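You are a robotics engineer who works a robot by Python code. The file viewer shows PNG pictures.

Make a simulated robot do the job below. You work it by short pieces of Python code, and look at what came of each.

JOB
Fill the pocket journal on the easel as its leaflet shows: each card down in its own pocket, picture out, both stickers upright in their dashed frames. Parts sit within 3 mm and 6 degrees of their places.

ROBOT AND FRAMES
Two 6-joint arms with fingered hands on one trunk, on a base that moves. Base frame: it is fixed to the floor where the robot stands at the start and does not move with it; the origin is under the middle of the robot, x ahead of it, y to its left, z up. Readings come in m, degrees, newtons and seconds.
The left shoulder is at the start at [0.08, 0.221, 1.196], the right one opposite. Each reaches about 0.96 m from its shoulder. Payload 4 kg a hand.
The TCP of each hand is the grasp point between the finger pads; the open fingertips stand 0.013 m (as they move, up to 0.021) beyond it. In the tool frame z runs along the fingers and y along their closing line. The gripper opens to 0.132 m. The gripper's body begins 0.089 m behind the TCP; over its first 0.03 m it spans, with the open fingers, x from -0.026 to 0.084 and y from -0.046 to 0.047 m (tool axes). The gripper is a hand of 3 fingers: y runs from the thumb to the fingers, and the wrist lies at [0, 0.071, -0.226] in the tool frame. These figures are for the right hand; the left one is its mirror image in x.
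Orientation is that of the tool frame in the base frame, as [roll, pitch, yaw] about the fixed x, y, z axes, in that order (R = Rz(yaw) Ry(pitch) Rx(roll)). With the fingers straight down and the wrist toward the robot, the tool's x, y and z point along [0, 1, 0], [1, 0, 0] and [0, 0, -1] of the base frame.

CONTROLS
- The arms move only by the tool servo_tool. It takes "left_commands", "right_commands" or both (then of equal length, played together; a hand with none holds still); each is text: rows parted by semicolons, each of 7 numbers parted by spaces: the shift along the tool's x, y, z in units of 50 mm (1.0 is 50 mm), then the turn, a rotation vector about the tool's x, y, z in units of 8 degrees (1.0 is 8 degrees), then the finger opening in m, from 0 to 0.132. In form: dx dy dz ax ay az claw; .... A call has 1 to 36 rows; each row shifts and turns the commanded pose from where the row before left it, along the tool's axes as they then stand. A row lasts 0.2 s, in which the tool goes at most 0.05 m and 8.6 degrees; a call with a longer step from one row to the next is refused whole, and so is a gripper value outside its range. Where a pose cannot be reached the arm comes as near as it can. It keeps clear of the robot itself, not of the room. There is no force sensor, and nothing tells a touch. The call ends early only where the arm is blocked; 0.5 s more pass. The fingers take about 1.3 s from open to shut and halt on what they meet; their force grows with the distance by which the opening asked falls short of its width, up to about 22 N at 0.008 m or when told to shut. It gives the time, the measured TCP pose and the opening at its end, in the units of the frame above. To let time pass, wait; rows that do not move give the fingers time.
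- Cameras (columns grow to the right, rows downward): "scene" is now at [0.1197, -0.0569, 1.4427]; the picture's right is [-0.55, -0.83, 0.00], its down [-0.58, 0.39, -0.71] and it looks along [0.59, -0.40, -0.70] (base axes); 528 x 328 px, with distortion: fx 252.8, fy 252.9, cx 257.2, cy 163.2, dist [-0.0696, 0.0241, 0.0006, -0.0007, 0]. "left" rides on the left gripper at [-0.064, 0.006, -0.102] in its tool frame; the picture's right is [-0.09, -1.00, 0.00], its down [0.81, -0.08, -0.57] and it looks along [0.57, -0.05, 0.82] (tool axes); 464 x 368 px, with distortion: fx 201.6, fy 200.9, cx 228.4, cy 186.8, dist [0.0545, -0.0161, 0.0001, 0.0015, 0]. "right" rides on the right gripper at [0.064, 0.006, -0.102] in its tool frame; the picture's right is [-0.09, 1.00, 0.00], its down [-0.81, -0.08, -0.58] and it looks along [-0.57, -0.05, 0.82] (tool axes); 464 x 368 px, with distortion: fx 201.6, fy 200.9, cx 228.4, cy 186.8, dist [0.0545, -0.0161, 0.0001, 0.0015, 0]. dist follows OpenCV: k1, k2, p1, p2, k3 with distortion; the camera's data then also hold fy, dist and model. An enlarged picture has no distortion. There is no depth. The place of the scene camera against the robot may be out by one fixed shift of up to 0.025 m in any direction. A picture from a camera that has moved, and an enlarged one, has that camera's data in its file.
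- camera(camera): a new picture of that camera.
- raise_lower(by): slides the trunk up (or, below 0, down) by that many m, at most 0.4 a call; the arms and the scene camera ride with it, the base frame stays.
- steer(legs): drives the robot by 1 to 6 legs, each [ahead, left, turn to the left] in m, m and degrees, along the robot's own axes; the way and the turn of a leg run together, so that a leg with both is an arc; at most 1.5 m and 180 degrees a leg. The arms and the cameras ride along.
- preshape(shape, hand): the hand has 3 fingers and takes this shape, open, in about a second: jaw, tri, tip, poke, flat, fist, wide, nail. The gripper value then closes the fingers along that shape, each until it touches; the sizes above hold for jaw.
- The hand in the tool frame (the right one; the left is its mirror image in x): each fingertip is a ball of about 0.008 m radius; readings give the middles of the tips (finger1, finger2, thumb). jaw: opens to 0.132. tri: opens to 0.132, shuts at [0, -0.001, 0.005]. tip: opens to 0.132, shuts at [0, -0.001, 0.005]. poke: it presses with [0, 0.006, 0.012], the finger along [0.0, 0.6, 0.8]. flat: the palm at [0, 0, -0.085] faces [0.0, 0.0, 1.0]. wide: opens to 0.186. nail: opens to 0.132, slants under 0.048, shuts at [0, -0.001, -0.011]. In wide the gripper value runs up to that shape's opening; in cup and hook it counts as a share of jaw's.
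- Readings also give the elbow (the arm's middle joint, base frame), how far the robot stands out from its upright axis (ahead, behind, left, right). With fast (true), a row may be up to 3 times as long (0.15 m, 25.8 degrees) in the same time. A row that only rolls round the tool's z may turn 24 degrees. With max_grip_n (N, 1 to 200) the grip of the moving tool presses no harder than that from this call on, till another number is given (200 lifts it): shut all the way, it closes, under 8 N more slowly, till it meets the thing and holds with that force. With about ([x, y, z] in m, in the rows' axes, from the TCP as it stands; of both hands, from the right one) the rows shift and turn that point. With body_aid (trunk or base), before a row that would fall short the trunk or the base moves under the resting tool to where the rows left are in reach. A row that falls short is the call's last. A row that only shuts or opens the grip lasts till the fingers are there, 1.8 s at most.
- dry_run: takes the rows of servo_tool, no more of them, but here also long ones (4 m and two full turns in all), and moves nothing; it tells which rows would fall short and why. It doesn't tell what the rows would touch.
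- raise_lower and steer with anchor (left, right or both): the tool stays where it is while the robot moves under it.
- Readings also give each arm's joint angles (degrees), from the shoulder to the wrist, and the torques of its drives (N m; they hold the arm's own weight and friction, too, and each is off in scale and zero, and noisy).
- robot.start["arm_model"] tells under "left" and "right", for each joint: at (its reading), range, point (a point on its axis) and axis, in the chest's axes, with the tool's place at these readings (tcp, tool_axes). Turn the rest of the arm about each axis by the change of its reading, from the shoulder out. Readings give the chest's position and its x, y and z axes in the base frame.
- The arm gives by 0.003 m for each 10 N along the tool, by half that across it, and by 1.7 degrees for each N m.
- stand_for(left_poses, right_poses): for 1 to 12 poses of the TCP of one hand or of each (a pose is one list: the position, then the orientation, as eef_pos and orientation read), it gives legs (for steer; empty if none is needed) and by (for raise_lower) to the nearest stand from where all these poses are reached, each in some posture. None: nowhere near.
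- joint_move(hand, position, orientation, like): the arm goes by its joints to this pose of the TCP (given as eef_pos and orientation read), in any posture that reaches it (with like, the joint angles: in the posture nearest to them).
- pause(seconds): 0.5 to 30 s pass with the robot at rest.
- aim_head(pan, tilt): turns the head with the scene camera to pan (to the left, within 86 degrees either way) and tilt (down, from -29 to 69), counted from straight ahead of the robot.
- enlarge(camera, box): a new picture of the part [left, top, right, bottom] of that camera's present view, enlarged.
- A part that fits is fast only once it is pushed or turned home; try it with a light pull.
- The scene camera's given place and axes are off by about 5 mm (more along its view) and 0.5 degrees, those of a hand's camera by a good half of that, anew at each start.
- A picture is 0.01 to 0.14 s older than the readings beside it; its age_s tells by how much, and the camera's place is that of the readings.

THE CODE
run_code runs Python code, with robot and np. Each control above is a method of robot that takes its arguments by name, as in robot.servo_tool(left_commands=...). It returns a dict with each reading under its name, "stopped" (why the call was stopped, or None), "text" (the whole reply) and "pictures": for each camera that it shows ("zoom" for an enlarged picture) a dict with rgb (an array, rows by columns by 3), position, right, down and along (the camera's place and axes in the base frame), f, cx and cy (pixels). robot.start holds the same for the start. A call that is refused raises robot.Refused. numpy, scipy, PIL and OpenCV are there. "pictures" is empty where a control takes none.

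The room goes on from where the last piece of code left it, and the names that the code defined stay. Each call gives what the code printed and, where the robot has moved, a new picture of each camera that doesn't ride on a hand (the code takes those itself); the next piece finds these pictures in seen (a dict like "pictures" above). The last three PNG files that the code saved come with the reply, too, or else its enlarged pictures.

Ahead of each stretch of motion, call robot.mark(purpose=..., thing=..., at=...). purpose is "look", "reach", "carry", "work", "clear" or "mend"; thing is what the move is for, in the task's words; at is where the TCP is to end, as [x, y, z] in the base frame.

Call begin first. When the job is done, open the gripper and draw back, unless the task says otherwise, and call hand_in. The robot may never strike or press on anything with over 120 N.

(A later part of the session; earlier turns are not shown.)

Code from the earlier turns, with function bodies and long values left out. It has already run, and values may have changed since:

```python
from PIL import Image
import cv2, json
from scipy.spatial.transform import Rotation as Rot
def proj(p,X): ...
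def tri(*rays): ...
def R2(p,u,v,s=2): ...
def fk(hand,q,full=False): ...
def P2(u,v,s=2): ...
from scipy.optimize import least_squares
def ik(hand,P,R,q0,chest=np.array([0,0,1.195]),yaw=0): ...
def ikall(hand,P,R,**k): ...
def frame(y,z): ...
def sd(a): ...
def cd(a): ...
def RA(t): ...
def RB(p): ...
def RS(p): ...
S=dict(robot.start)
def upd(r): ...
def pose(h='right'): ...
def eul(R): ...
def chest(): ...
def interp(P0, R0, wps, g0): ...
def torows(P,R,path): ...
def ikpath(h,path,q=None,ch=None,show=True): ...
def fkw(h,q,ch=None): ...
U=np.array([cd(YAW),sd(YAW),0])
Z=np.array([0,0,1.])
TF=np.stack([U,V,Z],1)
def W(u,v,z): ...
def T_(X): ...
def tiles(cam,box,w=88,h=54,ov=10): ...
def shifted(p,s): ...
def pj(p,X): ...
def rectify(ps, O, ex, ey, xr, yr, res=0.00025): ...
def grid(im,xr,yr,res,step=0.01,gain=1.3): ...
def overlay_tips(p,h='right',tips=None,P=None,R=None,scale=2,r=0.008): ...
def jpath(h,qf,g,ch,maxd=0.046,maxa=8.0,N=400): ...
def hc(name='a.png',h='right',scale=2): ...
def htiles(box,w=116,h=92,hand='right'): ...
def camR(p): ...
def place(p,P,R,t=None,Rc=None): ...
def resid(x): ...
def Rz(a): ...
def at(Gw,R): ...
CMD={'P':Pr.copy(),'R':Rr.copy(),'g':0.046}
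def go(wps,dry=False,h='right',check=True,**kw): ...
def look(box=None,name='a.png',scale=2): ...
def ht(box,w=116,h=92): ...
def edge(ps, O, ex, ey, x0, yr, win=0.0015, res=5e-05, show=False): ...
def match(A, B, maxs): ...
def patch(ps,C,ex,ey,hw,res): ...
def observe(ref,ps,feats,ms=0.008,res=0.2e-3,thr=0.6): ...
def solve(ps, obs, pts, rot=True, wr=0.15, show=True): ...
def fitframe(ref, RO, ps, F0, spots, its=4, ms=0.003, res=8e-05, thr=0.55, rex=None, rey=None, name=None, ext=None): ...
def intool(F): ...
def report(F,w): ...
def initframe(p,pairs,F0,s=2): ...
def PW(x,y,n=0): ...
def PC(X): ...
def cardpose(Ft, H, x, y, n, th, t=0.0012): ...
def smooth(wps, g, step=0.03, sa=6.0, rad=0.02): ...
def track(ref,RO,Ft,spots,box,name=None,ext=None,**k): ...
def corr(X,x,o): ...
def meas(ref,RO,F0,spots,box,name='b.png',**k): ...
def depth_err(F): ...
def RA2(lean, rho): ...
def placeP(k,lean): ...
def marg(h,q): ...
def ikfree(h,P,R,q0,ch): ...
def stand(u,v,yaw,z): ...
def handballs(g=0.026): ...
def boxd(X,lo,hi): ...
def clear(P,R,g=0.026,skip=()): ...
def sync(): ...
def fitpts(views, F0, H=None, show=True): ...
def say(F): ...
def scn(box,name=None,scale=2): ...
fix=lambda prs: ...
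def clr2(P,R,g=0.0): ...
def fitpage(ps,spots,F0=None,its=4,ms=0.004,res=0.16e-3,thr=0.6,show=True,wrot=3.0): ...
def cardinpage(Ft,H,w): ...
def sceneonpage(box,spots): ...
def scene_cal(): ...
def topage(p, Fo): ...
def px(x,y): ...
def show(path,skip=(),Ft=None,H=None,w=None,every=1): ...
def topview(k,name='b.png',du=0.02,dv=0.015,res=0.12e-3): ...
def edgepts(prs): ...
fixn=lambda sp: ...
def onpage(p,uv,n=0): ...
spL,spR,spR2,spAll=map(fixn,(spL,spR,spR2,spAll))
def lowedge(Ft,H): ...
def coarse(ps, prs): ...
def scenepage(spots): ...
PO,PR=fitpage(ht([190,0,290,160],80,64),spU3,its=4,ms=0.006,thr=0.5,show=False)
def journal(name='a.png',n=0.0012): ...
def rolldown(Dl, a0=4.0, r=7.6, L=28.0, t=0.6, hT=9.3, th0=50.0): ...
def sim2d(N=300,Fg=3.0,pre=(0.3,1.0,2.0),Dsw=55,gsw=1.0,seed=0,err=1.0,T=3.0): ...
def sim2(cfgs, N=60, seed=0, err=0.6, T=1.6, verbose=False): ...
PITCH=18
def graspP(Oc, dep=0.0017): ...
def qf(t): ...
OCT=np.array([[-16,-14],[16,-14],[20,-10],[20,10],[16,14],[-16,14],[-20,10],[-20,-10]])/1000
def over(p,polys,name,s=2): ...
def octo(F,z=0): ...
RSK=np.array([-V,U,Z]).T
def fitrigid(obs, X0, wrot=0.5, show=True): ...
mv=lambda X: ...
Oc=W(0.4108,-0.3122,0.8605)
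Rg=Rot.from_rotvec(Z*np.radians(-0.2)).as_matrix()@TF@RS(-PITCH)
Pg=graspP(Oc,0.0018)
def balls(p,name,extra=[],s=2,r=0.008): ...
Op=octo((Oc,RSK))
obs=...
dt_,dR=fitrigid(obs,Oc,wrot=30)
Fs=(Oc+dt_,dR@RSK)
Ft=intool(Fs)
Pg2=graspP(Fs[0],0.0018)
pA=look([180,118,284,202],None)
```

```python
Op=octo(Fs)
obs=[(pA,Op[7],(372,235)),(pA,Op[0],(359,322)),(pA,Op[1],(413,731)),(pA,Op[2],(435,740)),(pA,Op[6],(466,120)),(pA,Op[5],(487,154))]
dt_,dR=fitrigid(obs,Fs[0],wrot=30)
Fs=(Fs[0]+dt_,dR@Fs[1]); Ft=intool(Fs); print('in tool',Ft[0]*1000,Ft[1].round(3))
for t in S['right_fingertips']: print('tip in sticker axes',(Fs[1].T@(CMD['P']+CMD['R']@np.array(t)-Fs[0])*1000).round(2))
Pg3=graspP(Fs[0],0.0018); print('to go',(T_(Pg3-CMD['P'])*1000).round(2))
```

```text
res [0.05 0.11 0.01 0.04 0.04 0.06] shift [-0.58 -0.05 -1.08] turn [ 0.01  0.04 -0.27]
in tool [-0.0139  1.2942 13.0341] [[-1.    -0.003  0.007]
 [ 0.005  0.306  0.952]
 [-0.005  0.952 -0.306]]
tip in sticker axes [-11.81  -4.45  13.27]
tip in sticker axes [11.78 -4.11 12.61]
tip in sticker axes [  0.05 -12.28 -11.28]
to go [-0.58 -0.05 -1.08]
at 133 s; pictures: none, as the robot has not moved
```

```python
go([(Pg3,Rg,0.008,0.003),(Pg3,Rg,0.0,0.003)]+[(Pg3,Rg,0.0,0.003)]*2,max_grip_n=3)
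pA=look([180,118,284,202],None); balls(pA,'a.png',[octo(Fs)]); z=scn([112,272,156,302],'b.png',2)
```

```text
rows 4 max dq 1.3 end [-56.  19.  64. -32. -78.  85.] J6 range -78.0 -78.0 elbow max 64.0
stopped None t 134.2 err mm (u,v,z) [-1.2 -0.7  1.1] deg [ 0.2 -0.4  0.3] grip 0.0 [[0.0117, 0.0065, 0.0061], [-0.0115, 0.0061, 0.0045], [0.0004, -0.0079, 0.0032]]
at 134 s; pictures: scene, a.png, b.png
```

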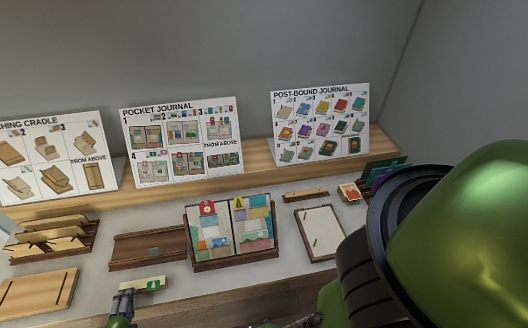

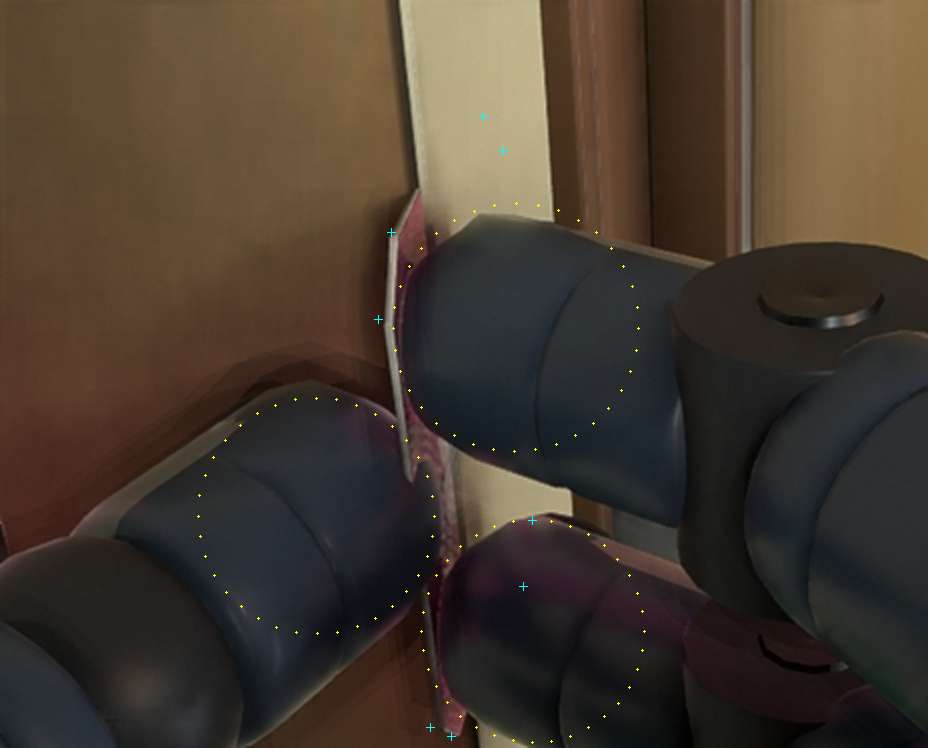

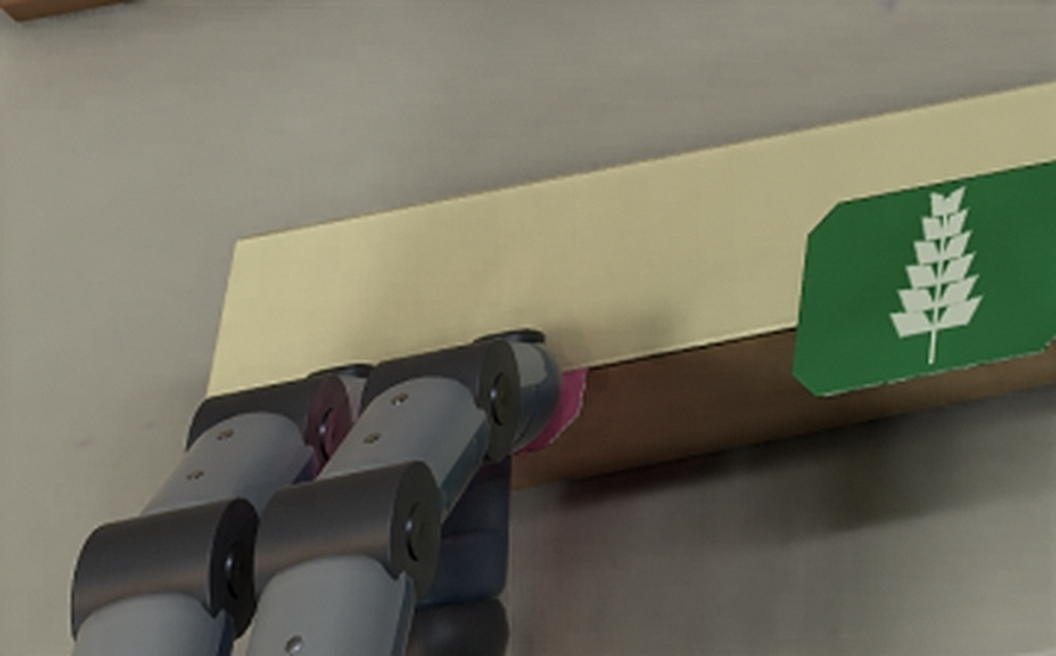

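```python
pB=look([208,132,260,174],'a.png'); pC=look([212,166,264,208],'b.png')
z=scn([122,282,146,298],'c.png',2)
```

```text
at 134 s; pictures: a.png, b.png, c.png
```

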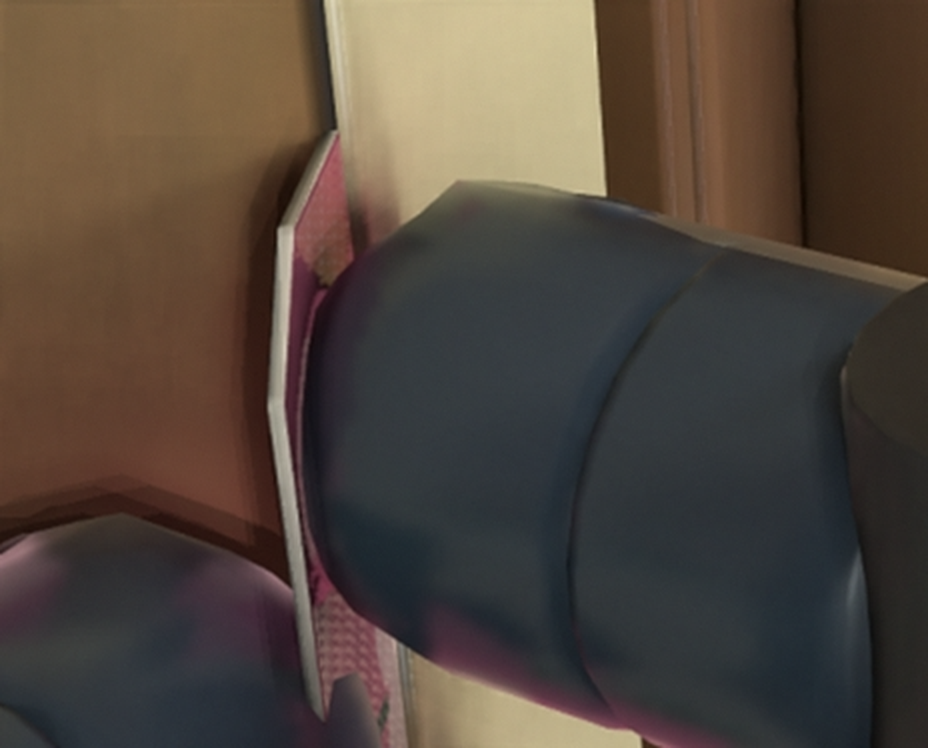

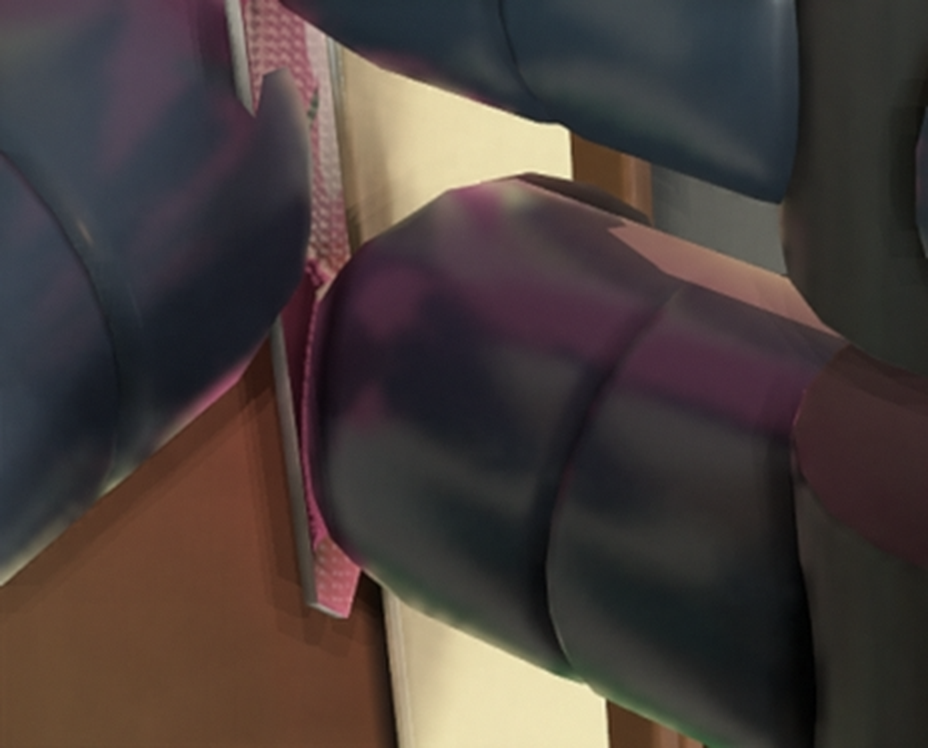

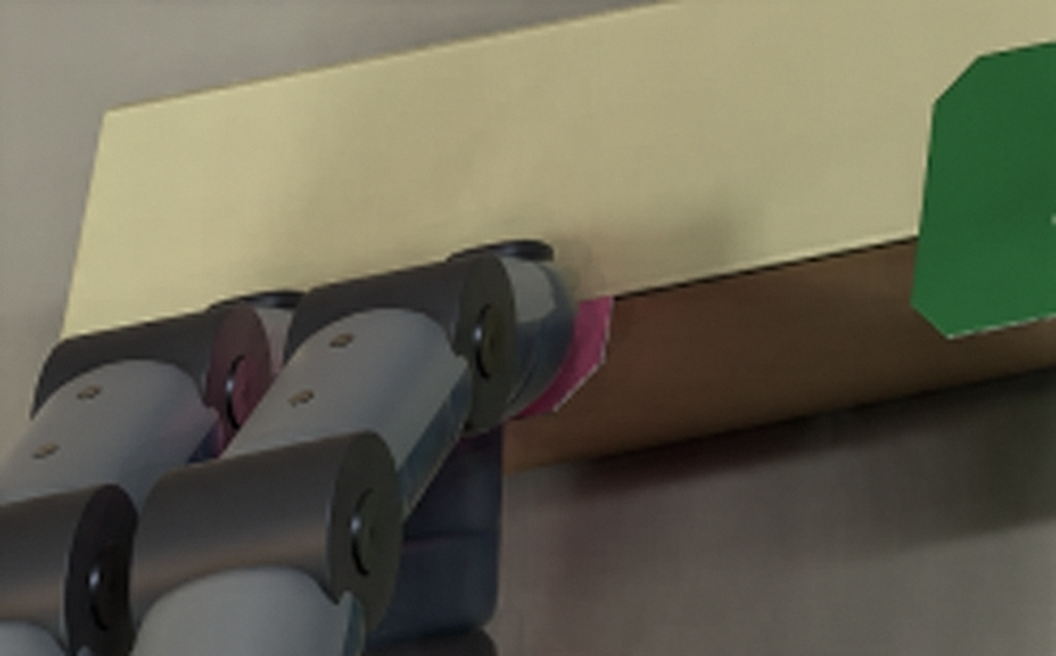

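```python
robot.mark(purpose='carry',thing='pink flower sticker',at=PW(0.064,0.094,0.03).tolist())
P0=CMD['P'].copy()
go(smooth([(P0-U*0.018+Z*0.004,Rg),(P0-U*0.026+Z*0.016,Rg)],0.0,step=0.007,rad=0.008))
pA=look([180,110,284,194],None); balls(pA,'a.png'); z=scn([106,272,156,306],'b.png',2)
```

```text
rows 6 max dq 1.3 end [-59.  17.  68. -32. -82.  85.] J6 range -82.0 -78.0 elbow max 68.0
stopped None t 135.8 err mm (u,v,z) [ 0.6 -1.5  1. ] deg [ 0.2 -0.3  0.3] grip 0.0 [[0.0117, 0.0065, 0.0061], [-0.0115, 0.0061, 0.0045], [0.0004, -0.0079, 0.0032]]
at 136 s; pictures: scene, a.png, b.png
```

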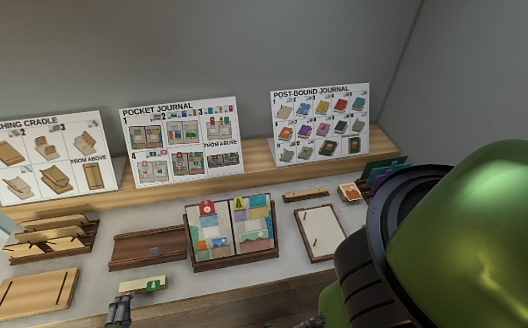

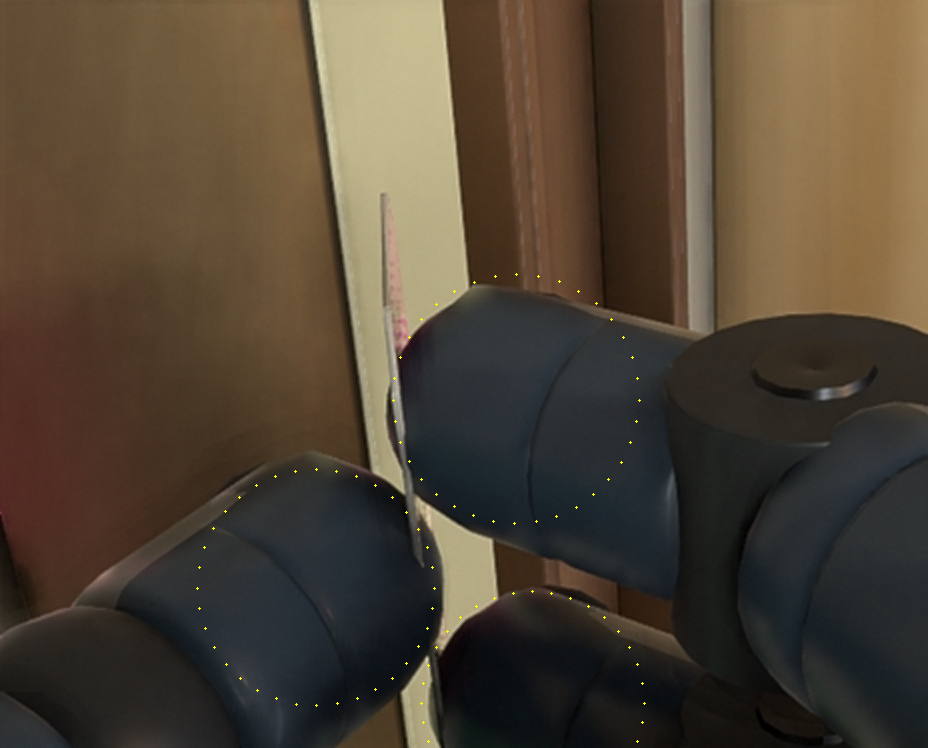

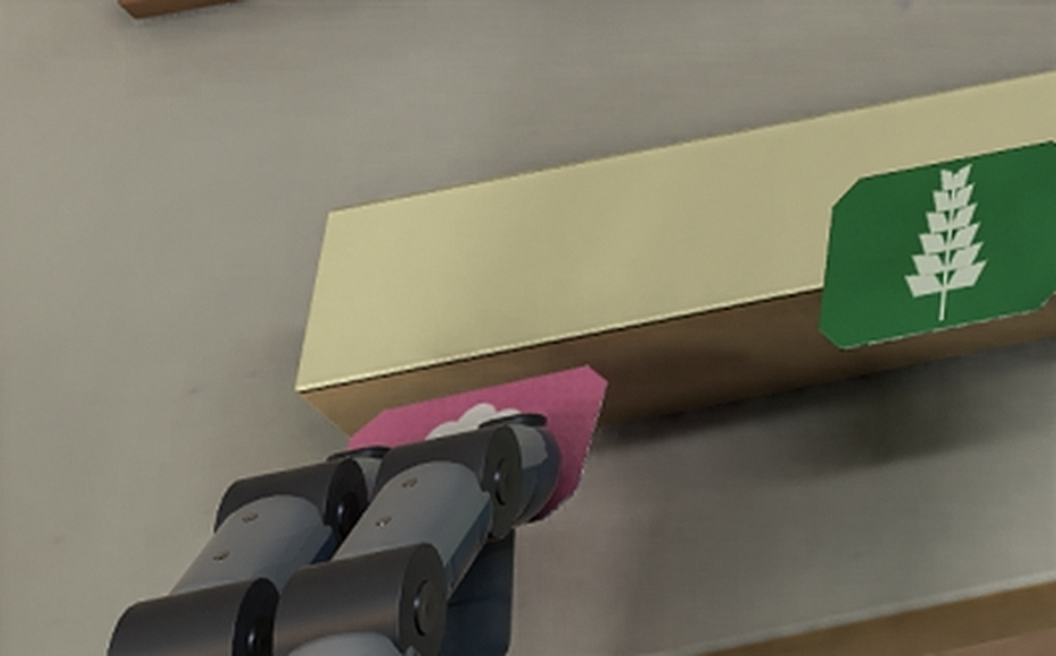

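```python
pB=look([206,126,262,171],'a.png'); pC=look([212,168,268,213],'b.png')
z=scn([116,286,142,302],'c.png',2)
```

```text
at 136 s; pictures: a.png, b.png, c.png
```

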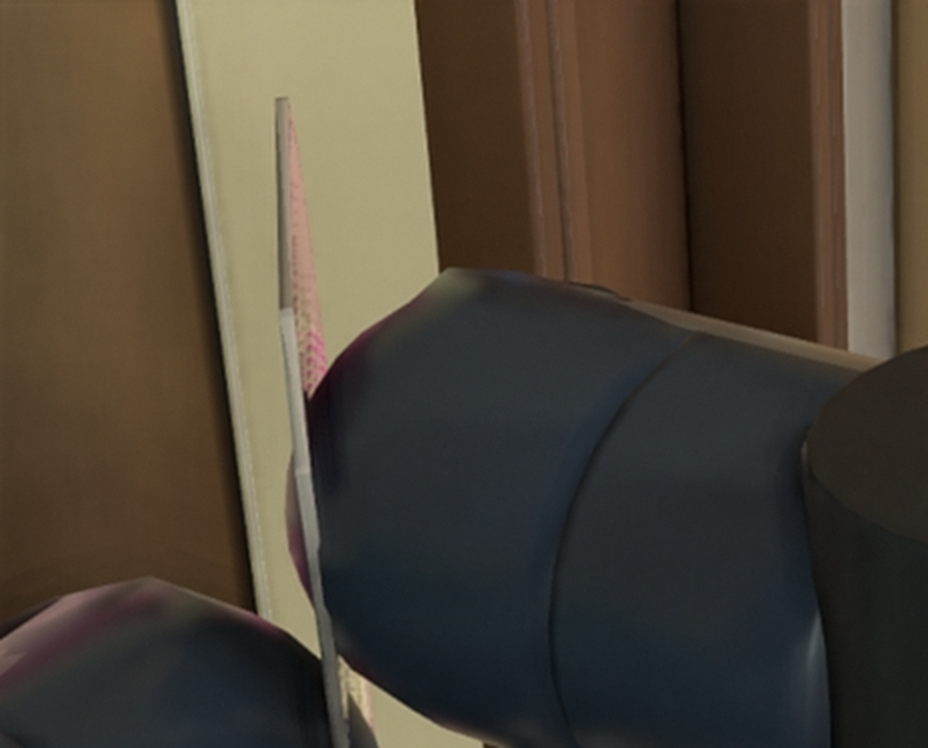

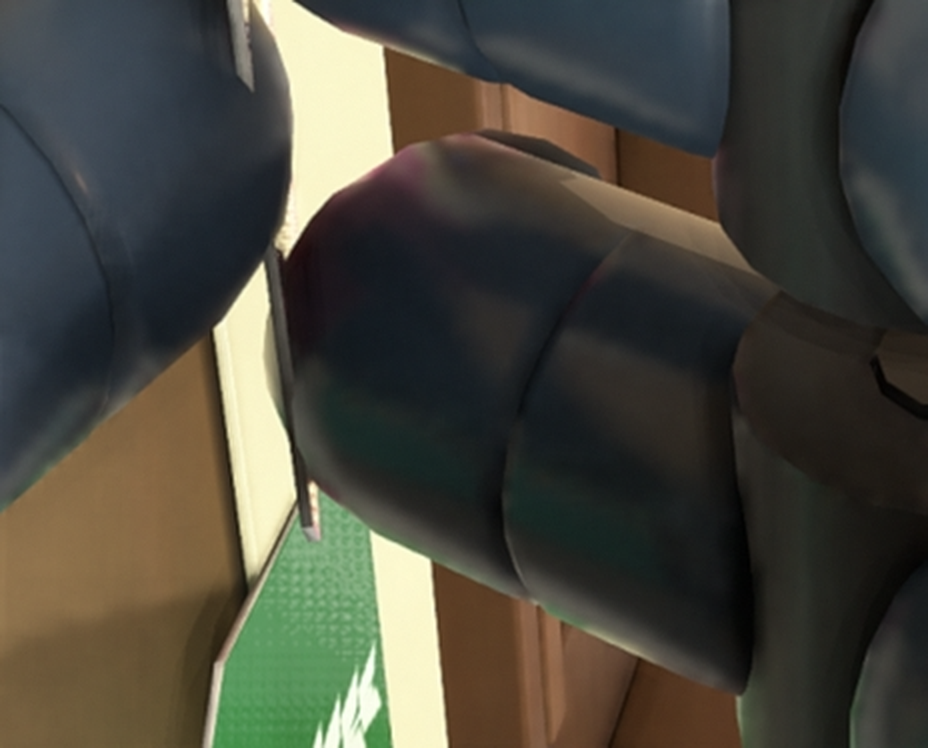

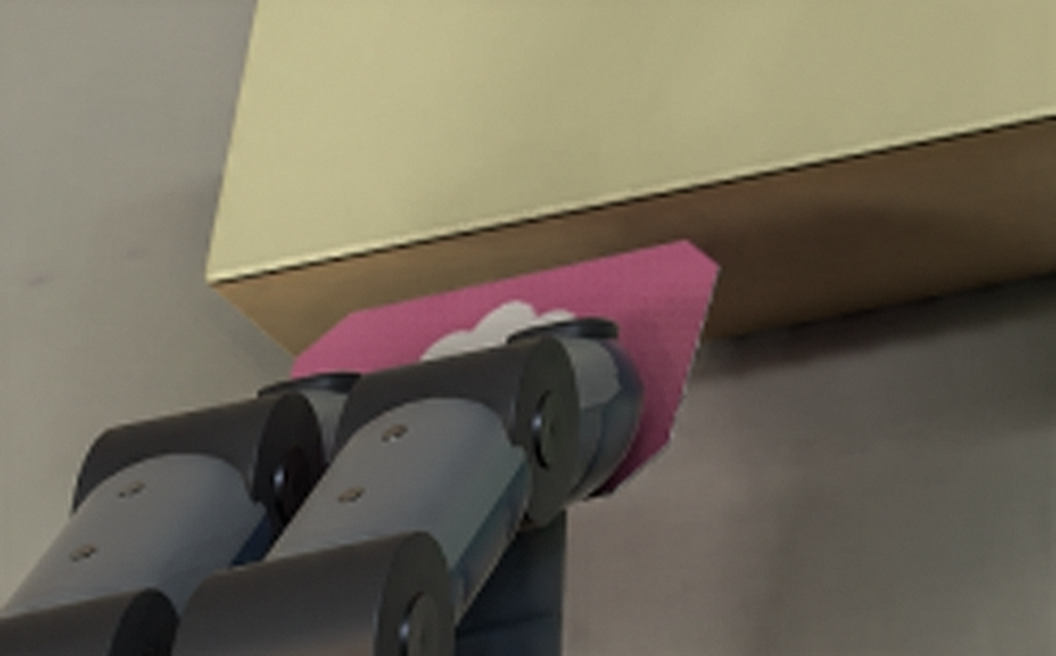

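```python
o3=lambda i:(OCT[i][0],OCT[i][1],0)
F0=(CMD['P']+CMD['R']@np.array([0,-0.0005,0.014]),CMD['R']@np.array([[-1,0,0],[0,0,1],[0,1,0]],float).T)
print(np.linalg.det(F0[1]))
say=lambda F:print('in tool',(intool(F)[0]*1000).round(2),'ex',intool(F)[1][:,0].round(3),'ey',intool(F)[1][:,1].round(3))
F,_=fitpts([(pB,[(o3(6),(288,98)),(o3(7),(293,310)),(o3(0),(311,470))],False),(pC,[(o3(1),(314,528)),(o3(2),(320,541))],False),
 (z,[(o3(5),(353,313)),(o3(4),(686,240)),(o3(3),(720,268)),(o3(2),(669,440)),(o3(1),(612,493)),(o3(6),(298,358))],True)],F0,H=0.028)
Ft=intool(F)
for t in S['right_fingertips']: print('tip in sticker axes',(Ft[1].T@(np.array(t)-Ft[0])*1000).round(2))
```

```text
1.0000000000000004
res [0.2 0.4 0.7 0.5 0.3 0.1 0.8 0.6 1.8 0.5 0.2] scene shift [-5.4  4.2 -0. ] H 28.0
in tool [-0.22 -0.62 14.05] ex [-1.     0.02   0.004] ey [ 0.003 -0.03   1.   ]
tip in sticker axes [-11.81  -8.12   7.12]
tip in sticker axes [11.37 -9.79  6.21]
tip in sticker axes [ -0.81 -10.63  -7.59]
at 136 s; pictures: none, as the robot has not moved
```

```python
RB_=8.5; TS_=0.5
def ladder(y0,y1,th1,ps1,a,ps2,nT,N=40):
    # no-slip way of the thumb's centre (page y,n in mm; top edge at y0..y1); pitch first, then lower
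    def Tc(th,ps,y):
        e=np.array([cd(th),-sd(th)]); m=np.array([sd(th),cd(th)]); rho=np.radians(ps1-ps+th1-th); R_=RB_+TS_/2
        E=np.array([y,TS_/2])-28*e
        if RB_*rho<a: return E+e*(a-RB_*rho)-R_*m
        g=rho-a/RB_; return E-R_*(m*np.cos(g)+e*np.sin(g))
    ths=np.linspace(10,th1,500); th2=ths[np.argmax([Tc(t,ps2,y1)[1]>=nT for t in ths])]
    out=[]
    for s in np.linspace(0,1,N+1):
        ps=ps1+(ps2-ps1)*min(1,s*1.6)**0.9; th=th1+(th2-th1)*s**1.3; out.append((Tc(th,ps,y0+(y1-y0)*s),ps,th))
    return out
def sim3(th0=66,N=200,y00=1.0,g1=13.5,g2=18,seed=1,err=0.7,a1=1.6,th1=55,y1=-0.5,kpr=(0.4,2),lag=0.2):
    rg=np.random.default_rng(seed); muf=rg.uniform(0.8,1.6,N); mup=rg.uniform(0.3,1.0,N); kp=rg.uniform(*kpr,N); e2=rg.uniform(-err,err,(2,N)); dig=rg.uniform(-0.3,0.8,N)
    r=RB_;t=TS_;m=2e-6;I=m*28*28/12;kc=5;dt=1e-4
    e0=np.array([cd(th0),-sd(th0)]); m0=np.array([sd(th0),cd(th0)]); E0=np.array([y00,0.25])-28*e0
    ps0=90-th0-2; T0=E0+3.9*e0-8.75*m0; y0v=np.array([cd(ps0),sd(ps0)]); D1=17.2+g1; T1=T0-y0v*(D1/2-8.75)
    rho=np.radians(th0-th1); a1=3.9-r*rho
    # state after opening, from no-slip kinematics
    f=lambda x:(np.array([x[0],0.25])-28*np.array([cd(x[1]),-sd(x[1])])+np.array([cd(x[1]),-sd(x[1])])*(3.9-r*np.radians(th0-x[1]))-8.75*np.array([sd(x[1]),cd(x[1])]))-T1
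    ya,th1=least_squares(f,[0,55]).x; a1=3.9-r*np.radians(th0-th1); print('after opening: top %.1f th %.1f a %.1f'%(ya,th1,a1))
    Ld=ladder(ya,ya-0.5,th1,ps0,a1,9,10.2); Te=Ld[-1][0]; print('ladder end',Te.round(1),'th %.1f'%Ld[-1][2])
    Tp=Te+[-ya+0.5+0.3,0]; 
    keys=[(0,T0,ps0,17.6),(0.1,T0,ps0,17.6),(0.3,T1,ps0,D1),(0.6,T1,ps0,D1)]+[(0.6+1.2*(i+1)/40,k[0],k[1],D1) for i,k in enumerate(Ld[1:])]+[(2.1,Tp,9,D1),(2.6,Tp,-4.5,D1)]
    Fp=Tp+D1*np.array([cd(-4.5),sd(-4.5)]); D2=17.2+g2; print('pin',Fp.round(1)); yv2=np.array([cd(-4.5),sd(-4.5)])
    keys+=[(2.7,Tp,-4.5,D1),(2.8,Tp-yv2*(D2-D1)*(1-lag),-4.5,D2),(3.0,Fp-yv2*D2,-4.5,D2),(3.3,Fp-yv2*D2,-4.5,D2)]
    kt=np.array([k[0] for k in keys]); kv=np.array([[*k[1],k[2],k[3]] for k in keys])
    th=np.full(N,np.radians(th0)); X=np.tile((E0+14*e0)[:,None],(1,N)); X[1]-=dig; Vv=np.zeros((2,N)); w=np.zeros(N); ft=np.zeros((4,N)); Bo=None
    for i in range(int(3.3/dt)):
        tt=i*dt; k=[np.interp(tt,kt,kv[:,j]) for j in range(4)]; ps=np.radians(k[2]); Tc=np.array(k[:2])[:,None]+e2*np.interp(tt,[0.6,1.4,2.1],[0,1,0.5]); Tc[1]-=dig*np.interp(tt,[0.6,1.8],[1,0])
        Bs=[Tc+k[3]*np.array([[np.cos(ps)],[np.sin(ps)]]),Tc]
        if Bo is None: Bo=Bs; pso=ps
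        wh=(ps-pso)/dt; e=np.array([np.cos(th),-np.sin(th)]); Fo=np.array([[-0.866],[-0.5]])*m*9810*np.ones(N); Mo=np.zeros(N)
        for j,B in enumerate(Bs):
            s=np.clip(((B-X)*e).sum(0),-14,14); Q=X+s*e; dv=Q-B; dist=np.linalg.norm(dv,axis=0); nn=dv/dist; pen=r+t/2-dist; tn=np.array([-nn[1],nn[0]])
            arm=Q-X; vq=Vv+w*np.array([arm[1],-arm[0]]); vb=(B-Bo[j])/dt+wh*np.array([-dv[1],dv[0]]); vr=vq-vb
            fn=np.where(pen>0,np.maximum(kc*pen-0.003*(vr*nn).sum(0),0),0); vt=(vr*tn).sum(0); ft[j]=np.clip(ft[j]-kc*vt*dt,-muf*fn,muf*fn); f=fn*nn+np.clip(ft[j]-0.002*vt,-muf*fn,muf*fn)*tn
            Fo=Fo+f; Mo+=arm[1]*f[0]-arm[0]*f[1]
        Bo=Bs; pso=ps
        for j,sg in enumerate((1,-1)):
            arm=sg*14*e; Q=X+arm; vq=Vv+w*np.array([arm[1],-arm[0]]); pen=t/2-Q[1]; fn=np.where(pen>0,np.maximum(kp*pen-0.002*vq[1],0),0)
            ft[2+j]=np.clip(ft[2+j]-3*vq[0]*dt,-mup*fn,mup*fn); f=np.array([np.clip(ft[2+j]-0.002*vq[0],-mup*fn,mup*fn),fn]); Fo=Fo+f; Mo+=arm[1]*f[0]-arm[0]*f[1]
        Vv=Vv+Fo/m*dt; w=w+Mo/I*dt; X=X+Vv*dt; th=th+w*dt
        if i in [int(x/dt) for x in(0.59,1.2,1.8,2.1,2.65,3.29)]:
            top=X+14*np.array([np.cos(th),-np.sin(th)]); print('t %.1f'%tt,'top y',np.percentile(top[0],[0,5,50,95,100]).round(1),'n',np.percentile(top[1],[5,50,95]).round(1),'th',np.percentile(np.degrees(th),[0,5,50,95,100]).round(0))
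    bad=np.abs(top[0])>3; print('bad',bad.sum(),np.c_[muf,mup,dig,top[0],np.degrees(th)][bad][:8].round(2))
sim3(66); sim3(58)
```

```text
after opening: top -0.9 th 54.7 a 2.2
ladder end [-31.8  10.2] th 33.0
pin [0.5 7.8]
t 0.6 top y [-421.   -16.3   -1.7   -0.8   -0.8] n [0.2 0.2 0.2] th [ 54.  55.  56.  98. 180.]
t 1.2 top y [-3088.3   -16.3    -2.2    -0.9    -0.8] n [0.2 0.2 0.2] th [ 45.  45.  47.  81. 180.]
t 1.8 top y [-8181.1   -16.3    -2.5    -1.2    -1.1] n [0.2 0.2 0.2] th [ 32.  32.  35.  61. 180.]
t 2.1 top y [-11645.1    -16.3     -2.5      0.4      0.5] n [0.2 0.2 0.2] th [ 32.  33.  37.  67. 180.]
t 2.6 top y [-19583.5    -16.3     -2.9      0.8      1.2] n [-2.2 -0.5  0.2] th [ 33.  35.  39.  67. 180.]
t 3.3 top y [-31413.7    -21.      -3.5      1.4      1.7] n [-0.9 -0.   0.2] th [  1.   2.  32.  68. 180.]
bad 114 [[  1.21   0.69   0.3   -4.6   33.48]
 [  1.56   0.57   0.76 -19.88  54.28]
 [  0.92   0.85   0.48 -18.39  60.15]
 [  1.05   0.9    0.21  -3.12  31.52]
 [  1.46   0.72   0.45  -6.88  37.92]
 [  1.13   0.5   -0.04  -3.2   31.63]
 [  1.24   0.85   0.49  -8.06  39.24]
 [  0.82   0.48   0.24 -12.71  45.68]]
after opening: top -0.6 th 45.9 a 2.1
ladder end [-31.5  10.2] th 33.0
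pin [0.5 7.8]
t 0.6 top y [-15.4  -8.4  -1.4  -0.6  -0.6] n [0.2 0.2 0.2] th [46. 46. 47. 61. 86.]
t 1.2 top y [-15.4  -8.4  -2.1  -0.6  -0.6] n [0.2 0.2 0.2] th [40. 40. 42. 53. 70.]
t 1.8 top y [-15.4  -8.5  -2.4  -0.9  -0.8] n [0.2 0.2 0.2] th [32. 32. 35. 44. 58.]
t 2.1 top y [-15.4  -8.4  -2.4   0.4   0.5] n [0.2 0.2 0.2] th [32. 33. 37. 46. 62.]
t 2.6 top y [-15.4  -8.4  -2.7   0.8   1.2] n [-2.2 -0.6  0.2] th [33. 34. 39. 46. 62.]
t 3.3 top y [-20.4 -13.2  -3.3   1.4   1.7] n [-0.9 -0.2  0.2] th [ 1.  2. 32. 48. 65.]
bad 104 [[  1.21   0.69   0.3   -3.93  32.62]
 [  1.56   0.57   0.76  -8.28  38.92]
 [  0.92   0.85   0.48 -10.76  43.43]
 [  1.46   0.72   0.45  -5.28  35.55]
 [  1.24   0.85   0.49  -5.26  35.41]
 [  0.82   0.48   0.24 -12.3   44.91]
 [  1.4    0.35   0.44  -7.13  38.32]
 [  1.23   0.97   0.73  -8.28  40.06]]
at 136 s; pictures: none, as the robot has not moved
```

```python
def sim3(th0=56,N=150,y00=1.5,g1=10.5,g2=17,seed=1,err=0.6,kpr=(0.4,2),lag=0.2,ps2=8,ps3=-5,slide=0.8,nT=10.2):
    rg=np.random.default_rng(seed); muf=rg.uniform(0.9,1.6,N); mup=rg.uniform(0.3,1.0,N); kp=rg.uniform(*kpr,N); e2=rg.uniform(-err,err,(2,N)); dig=rg.uniform(-0.5,0.3,N)
    r=RB_;t=TS_;m=6e-6;I=m*28*28/12;kc=5;dt=1e-4
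    e0=np.array([cd(th0),-sd(th0)]); m0=np.array([sd(th0),cd(th0)]); E0=np.array([y00,0.25])-28*e0
    ps0=90-th0-2; T0=E0+3.9*e0-8.75*m0; y0v=np.array([cd(ps0),sd(ps0)]); D1=17.2+g1; T1=T0-y0v*(g1/2-0.6)
    f=lambda x:(np.array([x[0],0.25])-28*np.array([cd(x[1]),-sd(x[1])])+np.array([cd(x[1]),-sd(x[1])])*(3.9-r*np.radians(th0-x[1]))-8.75*np.array([sd(x[1]),cd(x[1])]))-T1
    ya,th1=least_squares(f,[0,55]).x; a1=3.9-r*np.radians(th0-th1)
    Ld=ladder(ya,ya-slide,th1,ps0,a1,ps2,nT); Tp=Ld[-1][0]; yv2=np.array([cd(ps3),sd(ps3)]); Fp=Tp+D1*yv2; D2=17.2+g2
    print('th0',th0,'after opening: top %.1f th %.1f a %.1f'%(ya,th1,a1),'ladder end',Tp.round(1),'th %.1f'%Ld[-1][2],'pin',Fp.round(1))
    keys=[(0,T0,ps0,17.6),(0.1,T0,ps0,17.6),(0.3,T1,ps0,D1),(0.6,T1,ps0,D1)]+[(0.6+1.2*(i+1)/40,k[0],k[1],D1) for i,k in enumerate(Ld[1:])]+[(2.1,Tp,ps2,D1),(2.6,Tp,ps3,D1)]
    keys+=[(2.7,Tp,ps3,D1),(2.8,Tp-yv2*(D2-D1)*(1-lag),ps3,D2),(3.0,Fp-yv2*D2,ps3,D2),(3.3,Fp-yv2*D2,ps3,D2)]
    kt=np.array([k[0] for k in keys]); kv=np.array([[*k[1],k[2],k[3]] for k in keys])
    th=np.full(N,np.radians(th0)); X=np.tile((E0+14*e0)[:,None],(1,N)); X[1]-=dig; Vv=np.zeros((2,N)); w=np.zeros(N); ft=np.zeros((4,N)); Bo=None
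    for i in range(int(3.3/dt)):
        tt=i*dt; k=[np.interp(tt,kt,kv[:,j]) for j in range(4)]; ps=np.radians(k[2]); Tc=np.array(k[:2])[:,None]+e2*np.interp(tt,[0.6,1.4,2.1],[0,1,0.5]); Tc[1]-=dig*np.interp(tt,[0.6,1.8],[1,0])
        Bs=[Tc+k[3]*np.array([[np.cos(ps)],[np.sin(ps)]]),Tc]
        if Bo is None: Bo=Bs; pso=ps
        wh=(ps-pso)/dt; e=np.array([np.cos(th),-np.sin(th)]); Fo=np.array([[-0.866],[-0.5]])*m*9810*np.ones(N); Mo=np.zeros(N)
        for j,B in enumerate(Bs):
            s=np.clip(((B-X)*e).sum(0),-14,14); Q=X+s*e; dv=Q-B; dist=np.linalg.norm(dv,axis=0); nn=dv/dist; pen=r+t/2-dist; tn=np.array([-nn[1],nn[0]])
            arm=Q-X; vq=Vv+w*np.array([arm[1],-arm[0]]); vb=(B-Bo[j])/dt+wh*np.array([-dv[1],dv[0]]); vr=vq-vb
            fn=np.where(pen>0,np.maximum(kc*pen-0.008*(vr*nn).sum(0),0),0); vt=(vr*tn).sum(0); ft[j]=np.clip(ft[j]-kc*vt*dt,-muf*fn,muf*fn); f=fn*nn+np.clip(ft[j]-0.006*vt,-muf*fn,muf*fn)*tn
            Fo=Fo+f; Mo+=arm[1]*f[0]-arm[0]*f[1]
        Bo=Bs; pso=ps
        for j,sg in enumerate((1,-1)):
            arm=sg*14*e; Q=X+arm; vq=Vv+w*np.array([arm[1],-arm[0]]); pen=t/2-Q[1]; fn=np.where(pen>0,np.maximum(kp*pen-0.012*vq[1],0),0)
            ft[2+j]=np.clip(ft[2+j]-3*vq[0]*dt,-mup*fn,mup*fn); f=np.array([np.clip(ft[2+j]-0.005*vq[0],-mup*fn,mup*fn),fn]); Fo=Fo+f; Mo+=arm[1]*f[0]-arm[0]*f[1]
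        Vv=Vv+Fo/m*dt; w=w+Mo/I*dt; X=X+Vv*dt; th=th+w*dt
        if i in [int(x/dt) for x in(0.59,1.8,2.65,3.29)]:
            top=X+14*np.array([np.cos(th),-np.sin(th)]); print('  t %.1f'%tt,'top y',np.percentile(top[0],[0,5,50,95,100]).round(1),'n',np.percentile(top[1],[5,50,95]).round(1),'th',np.percentile(np.degrees(th),[0,5,50,95,100]).round(0))
    bad=(np.abs(top[0])>3)|(th>0.1); print('  bad',bad.sum(),np.c_[muf,mup,dig,top[0],np.degrees(th)][bad][:5].round(2).tolist())
sim3(52); sim3(58); sim3(64)
```

```text
th0 52 after opening: top 0.6 th 42.8 a 2.5 ladder end [-30.8  10.2] th 32.7 pin [-3.2  7.8]
  t 0.6 top y [0.1 0.2 0.6 0.7 0.7] n [0.2 0.2 0.2] th [42. 42. 43. 44. 44.]
  t 1.8 top y [-5.9 -0.7 -0.1  0.2  0.3] n [0.2 0.2 0.2] th [32. 32. 33. 34. 40.]
  t 2.6 top y [-6.4 -1.8 -0.9 -0.3 -0.2] n [-4.1 -3.3 -2.6] th [35. 35. 37. 40. 43.]
  t 3.3 top y [-7.6 -2.7 -0.3  0.6  0.7] n [-1.1 -0.7 -0.5] th [ 1.  1.  2.  3. 35.]
  bad 7 [[1.0, 0.39, 0.28, -6.42, 34.12], [1.05, 0.32, -0.41, -6.71, 34.48], [1.01, 0.41, -0.39, -6.38, 33.66], [1.04, 0.36, -0.49, -6.59, 33.81], [0.99, 0.34, 0.05, -7.64, 34.99]]
th0 58 after opening: top 0.5 th 49.1 a 2.6 ladder end [-30.9  10.2] th 32.7 pin [-3.3  7.8]
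  t 0.6 top y [-0.1 -0.   0.4  0.6  0.6] n [0.2 0.2 0.2] th [49. 49. 49. 51. 51.]
  t 1.8 top y [-5.8 -0.8 -0.3  0.   0.2] n [0.2 0.2 0.2] th [32. 32. 33. 34. 40.]
  t 2.6 top y [-6.5 -1.7 -1.  -0.4 -0.3] n [-4.1 -3.3 -2.7] th [35. 36. 37. 40. 43.]
  t 3.3 top y [-7.7 -2.1 -0.4  0.5  0.6] n [-1.1 -0.8 -0.5] th [ 1.  1.  2.  2. 35.]
  bad 1 [[0.99, 0.34, 0.05, -7.68, 34.92]]
th0 64 after opening: top 0.4 th 55.5 a 2.6 ladder end [-31.   10.2] th 32.8 pin [-3.4  7.8]
  t 0.6 top y [-0.6 -0.4  0.3  0.5  0.5] n [0.2 0.2 0.2] th [55. 55. 56. 58. 58.]
  t 1.8 top y [-1.1 -0.9 -0.5 -0.1  0. ] n [0.2 0.2 0.2] th [32. 32. 33. 34. 34.]
  t 2.6 top y [-2.3 -1.9 -1.2 -0.5 -0.4] n [-4.  -3.3 -2.8] th [35. 36. 37. 40. 41.]
  t 3.3 top y [-3.3 -2.2 -0.6  0.3  0.5] n [-1.  -0.7 -0.5] th [1. 1. 2. 2. 3.]
  bad 1 [[1.22, 0.54, -0.26, -3.26, 1.72]]
at 136 s; pictures: none, as the robot has not moved
```

```python
def stkpose(Ft,x,y,n,th,F=None):
    # tool pose that puts the middle of the sticker's top back edge at page (x,y,n), its lower end th off the page
    O_,R_=F or (PO,PR); Rc=R_@Rot.from_euler('x',-th,degrees=True).as_matrix()
    Oc=O_+R_@np.array([x,y,n])-Rc@np.array([0,0.014,-0.0005]); R=Rc@Ft[1].T
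    return Oc-R@Ft[0],R
# frames in page axes, from the unobstructed scene view
Fo=scenepage(spL+spR); TJ2=[topage(scn([x,y,x+60,y+38]),Fo) for x in (178,226) for y in (205,225)]
FR={}
for k,xc in(('L',0.0639),('R',0.198)):
    e=[]
    for ex,ey,c,yr in((PR[:,0],PR[:,1],xc-0.02,(0.087,0.111)),(PR[:,0],PR[:,1],xc+0.02,(0.087,0.111)),(PR[:,1],PR[:,0],0.0848,(xc-0.018,xc+0.018)),(PR[:,1],PR[:,0],0.1128,(xc-0.018,xc+0.018))):
        im=rectify(TJ2,PO,ex,ey,(c-0.002,c+0.002),yr,0.05e-3).astype(float).mean((0,2)); w=np.maximum(np.median(im)-im-3,0)**2
        e.append(c-0.002+0.05e-3*(w@np.arange(len(w)))/w.sum())
    print(k,(np.array(e)*1000).round(2)); FR[k]=((e[0]+e[1])/2,(e[2]+e[3])/2)
print(FR)
Pt,Rt=stkpose(Ft,FR['L'][0],FR['L'][1]+0.0155,0.007,62); print(T_(Pt),T_(Rt.T).round(2))
Rm_=Rot.from_matrix([CMD['R'],Rt]).mean().as_matrix()
path=smooth([(W(0.378,-0.345,0.925),CMD['R']),(W(0.42,-0.53,0.972),Rm_),(Pt-Rt[:,2]*0.025,Rt),(Pt,Rt)],0.0,step=0.028,rad=0.04)
show(path); go(path,dry=True);
```

```text
L [ 43.65  83.79  84.54 112.5 ]
R [177.96 218.1   84.54 112.37]
{'L': (np.float64(0.06372267321800262), np.float64(0.09851861187088273)), 'R': (np.float64(0.19802920045884254), np.float64(0.09845705468947241))}
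[ 0.4841 -0.5815  0.9667] [[ 0.01  1.    0.02]
 [-0.   -0.02  1.  ]
 [ 1.   -0.01  0.  ]]
[ 0.373 -0.319  0.888] ('block', 17.9, 0)  [-59.  16.  73. -32. -84.  84.]
[ 0.375 -0.328  0.901] ('block', 26.5, 0)  [-59.  14.  77. -31. -86.  82.]
[ 0.377 -0.34   0.916] ('block', 38.8, 0)  [-58.  12.  82. -31. -89.  80.]
[ 0.38  -0.356  0.927] ('block', 47.8, 1)  [-58.   9.  87. -32. -90.  78.]
[ 0.386 -0.378  0.933] ('block', 50.2, 1)  [-57.   6.  92. -33. -91.  77.]
[ 0.391 -0.402  0.939] ('block', 53.0, 1)  [-56.   3.  96. -34. -91.  75.]
[ 0.397 -0.427  0.946] ('block', 57.3, 1)  [-54.  -1. 101. -35. -90.  74.]
[ 0.402 -0.452  0.952] ('block', 68.8, 1)  [-53.  -5. 105. -36. -89.  72.]
[ 0.408 -0.478  0.959] ('block', 82.9, 2)  [-51.  -8. 109. -36. -88.  71.]
[ 0.414 -0.502  0.965] ('page', 78.2, 0)  [-49. -12. 112. -37. -87.  69.]
[ 0.42  -0.526  0.97 ] ('page', 74.6, 0)  [-47. -15. 115. -38. -85.  68.]
[ 0.432 -0.546  0.97 ] ('page', 64.1, 0)  [-44. -17. 115. -40. -80.  68.]
[ 0.445 -0.563  0.969] ('page', 51.7, 0)  [-41. -19. 115. -42. -74.  68.]
[ 0.458 -0.575  0.967] ('page', 39.5, 0)  [-38. -20. 113. -44. -70.  68.]
[ 0.471 -0.581  0.967] ('page', 27.7, 0)  [-35. -20. 113. -44. -67.  66.]
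[ 0.484 -0.582  0.967] ('page', 16.4, 0)  [-32. -19. 112. -43. -65.  64.]
rows 16 max dq 5.3 end [-32. -19. 112. -43. -65.  64.] J6 range -91.0 -65.0 elbow max 115.0
every row is in reach
right fingertips at the last pose, as now bent (base frame): [[0.544, -0.519, 0.974], [0.546, -0.543, 0.973], [0.544, -0.531, 0.959]]
at 136 s; pictures: scene, 688_zoom.png, 689_zoom.png, 690_zoom.png
```

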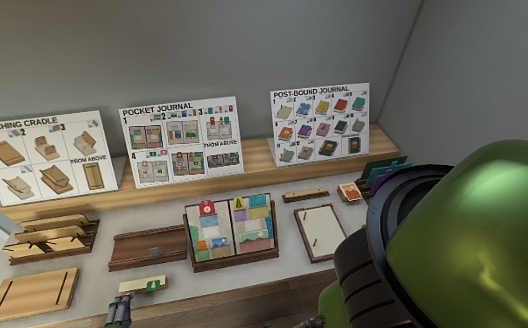

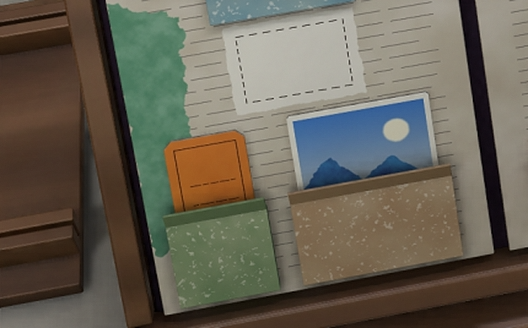

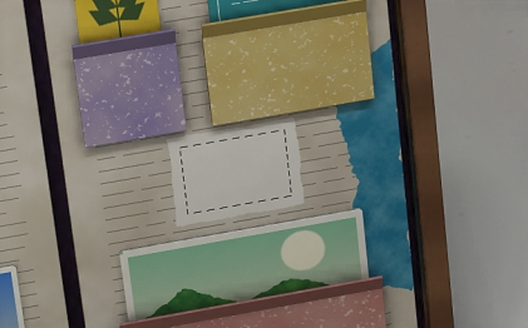

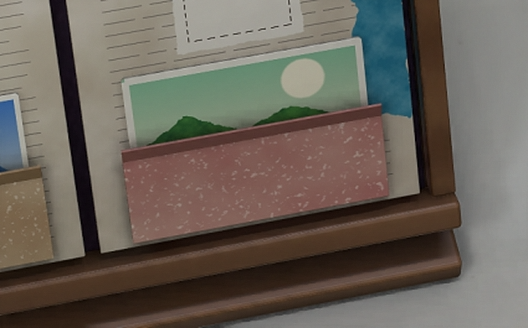

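```python
Pt,Rt=stkpose(Ft,FR['L'][0],FR['L'][1]+0.0155,0.009,62)
path=smooth([(W(0.378,-0.345,0.925),CMD['R']),(W(0.42,-0.53,0.972),Rm_),(Pt-Rt[:,2]*0.025,Rt),(Pt,Rt)],0.0,step=0.028,rad=0.04)
robot.mark(purpose='carry',thing='pink flower sticker',at=Pt.tolist())
go(path); Pc=CMD['P'].copy(); sync(); print('sync',(T_(CMD['P']-Pc)*1000).round(1))
p=look(None,'a.png',2); z=scn([184,208,236,241],'b.png',2)
```

```text
rows 16 max dq 5.2 end [-32. -19. 112. -43. -66.  64.] J6 range -91.0 -66.0 elbow max 115.0
stopped None t 139.6 err mm (u,v,z) [-1.  -1.7  0.6] deg [ 0.13  0.1  -0.35] grip 0.0 [[0.0117, 0.0065, 0.0061], [-0.0115, 0.0061, 0.0045], [0.0004, -0.0079, 0.0032]]
sync [-0.7 -2.4  0.3]
at 140 s; pictures: scene, a.png, b.png
```

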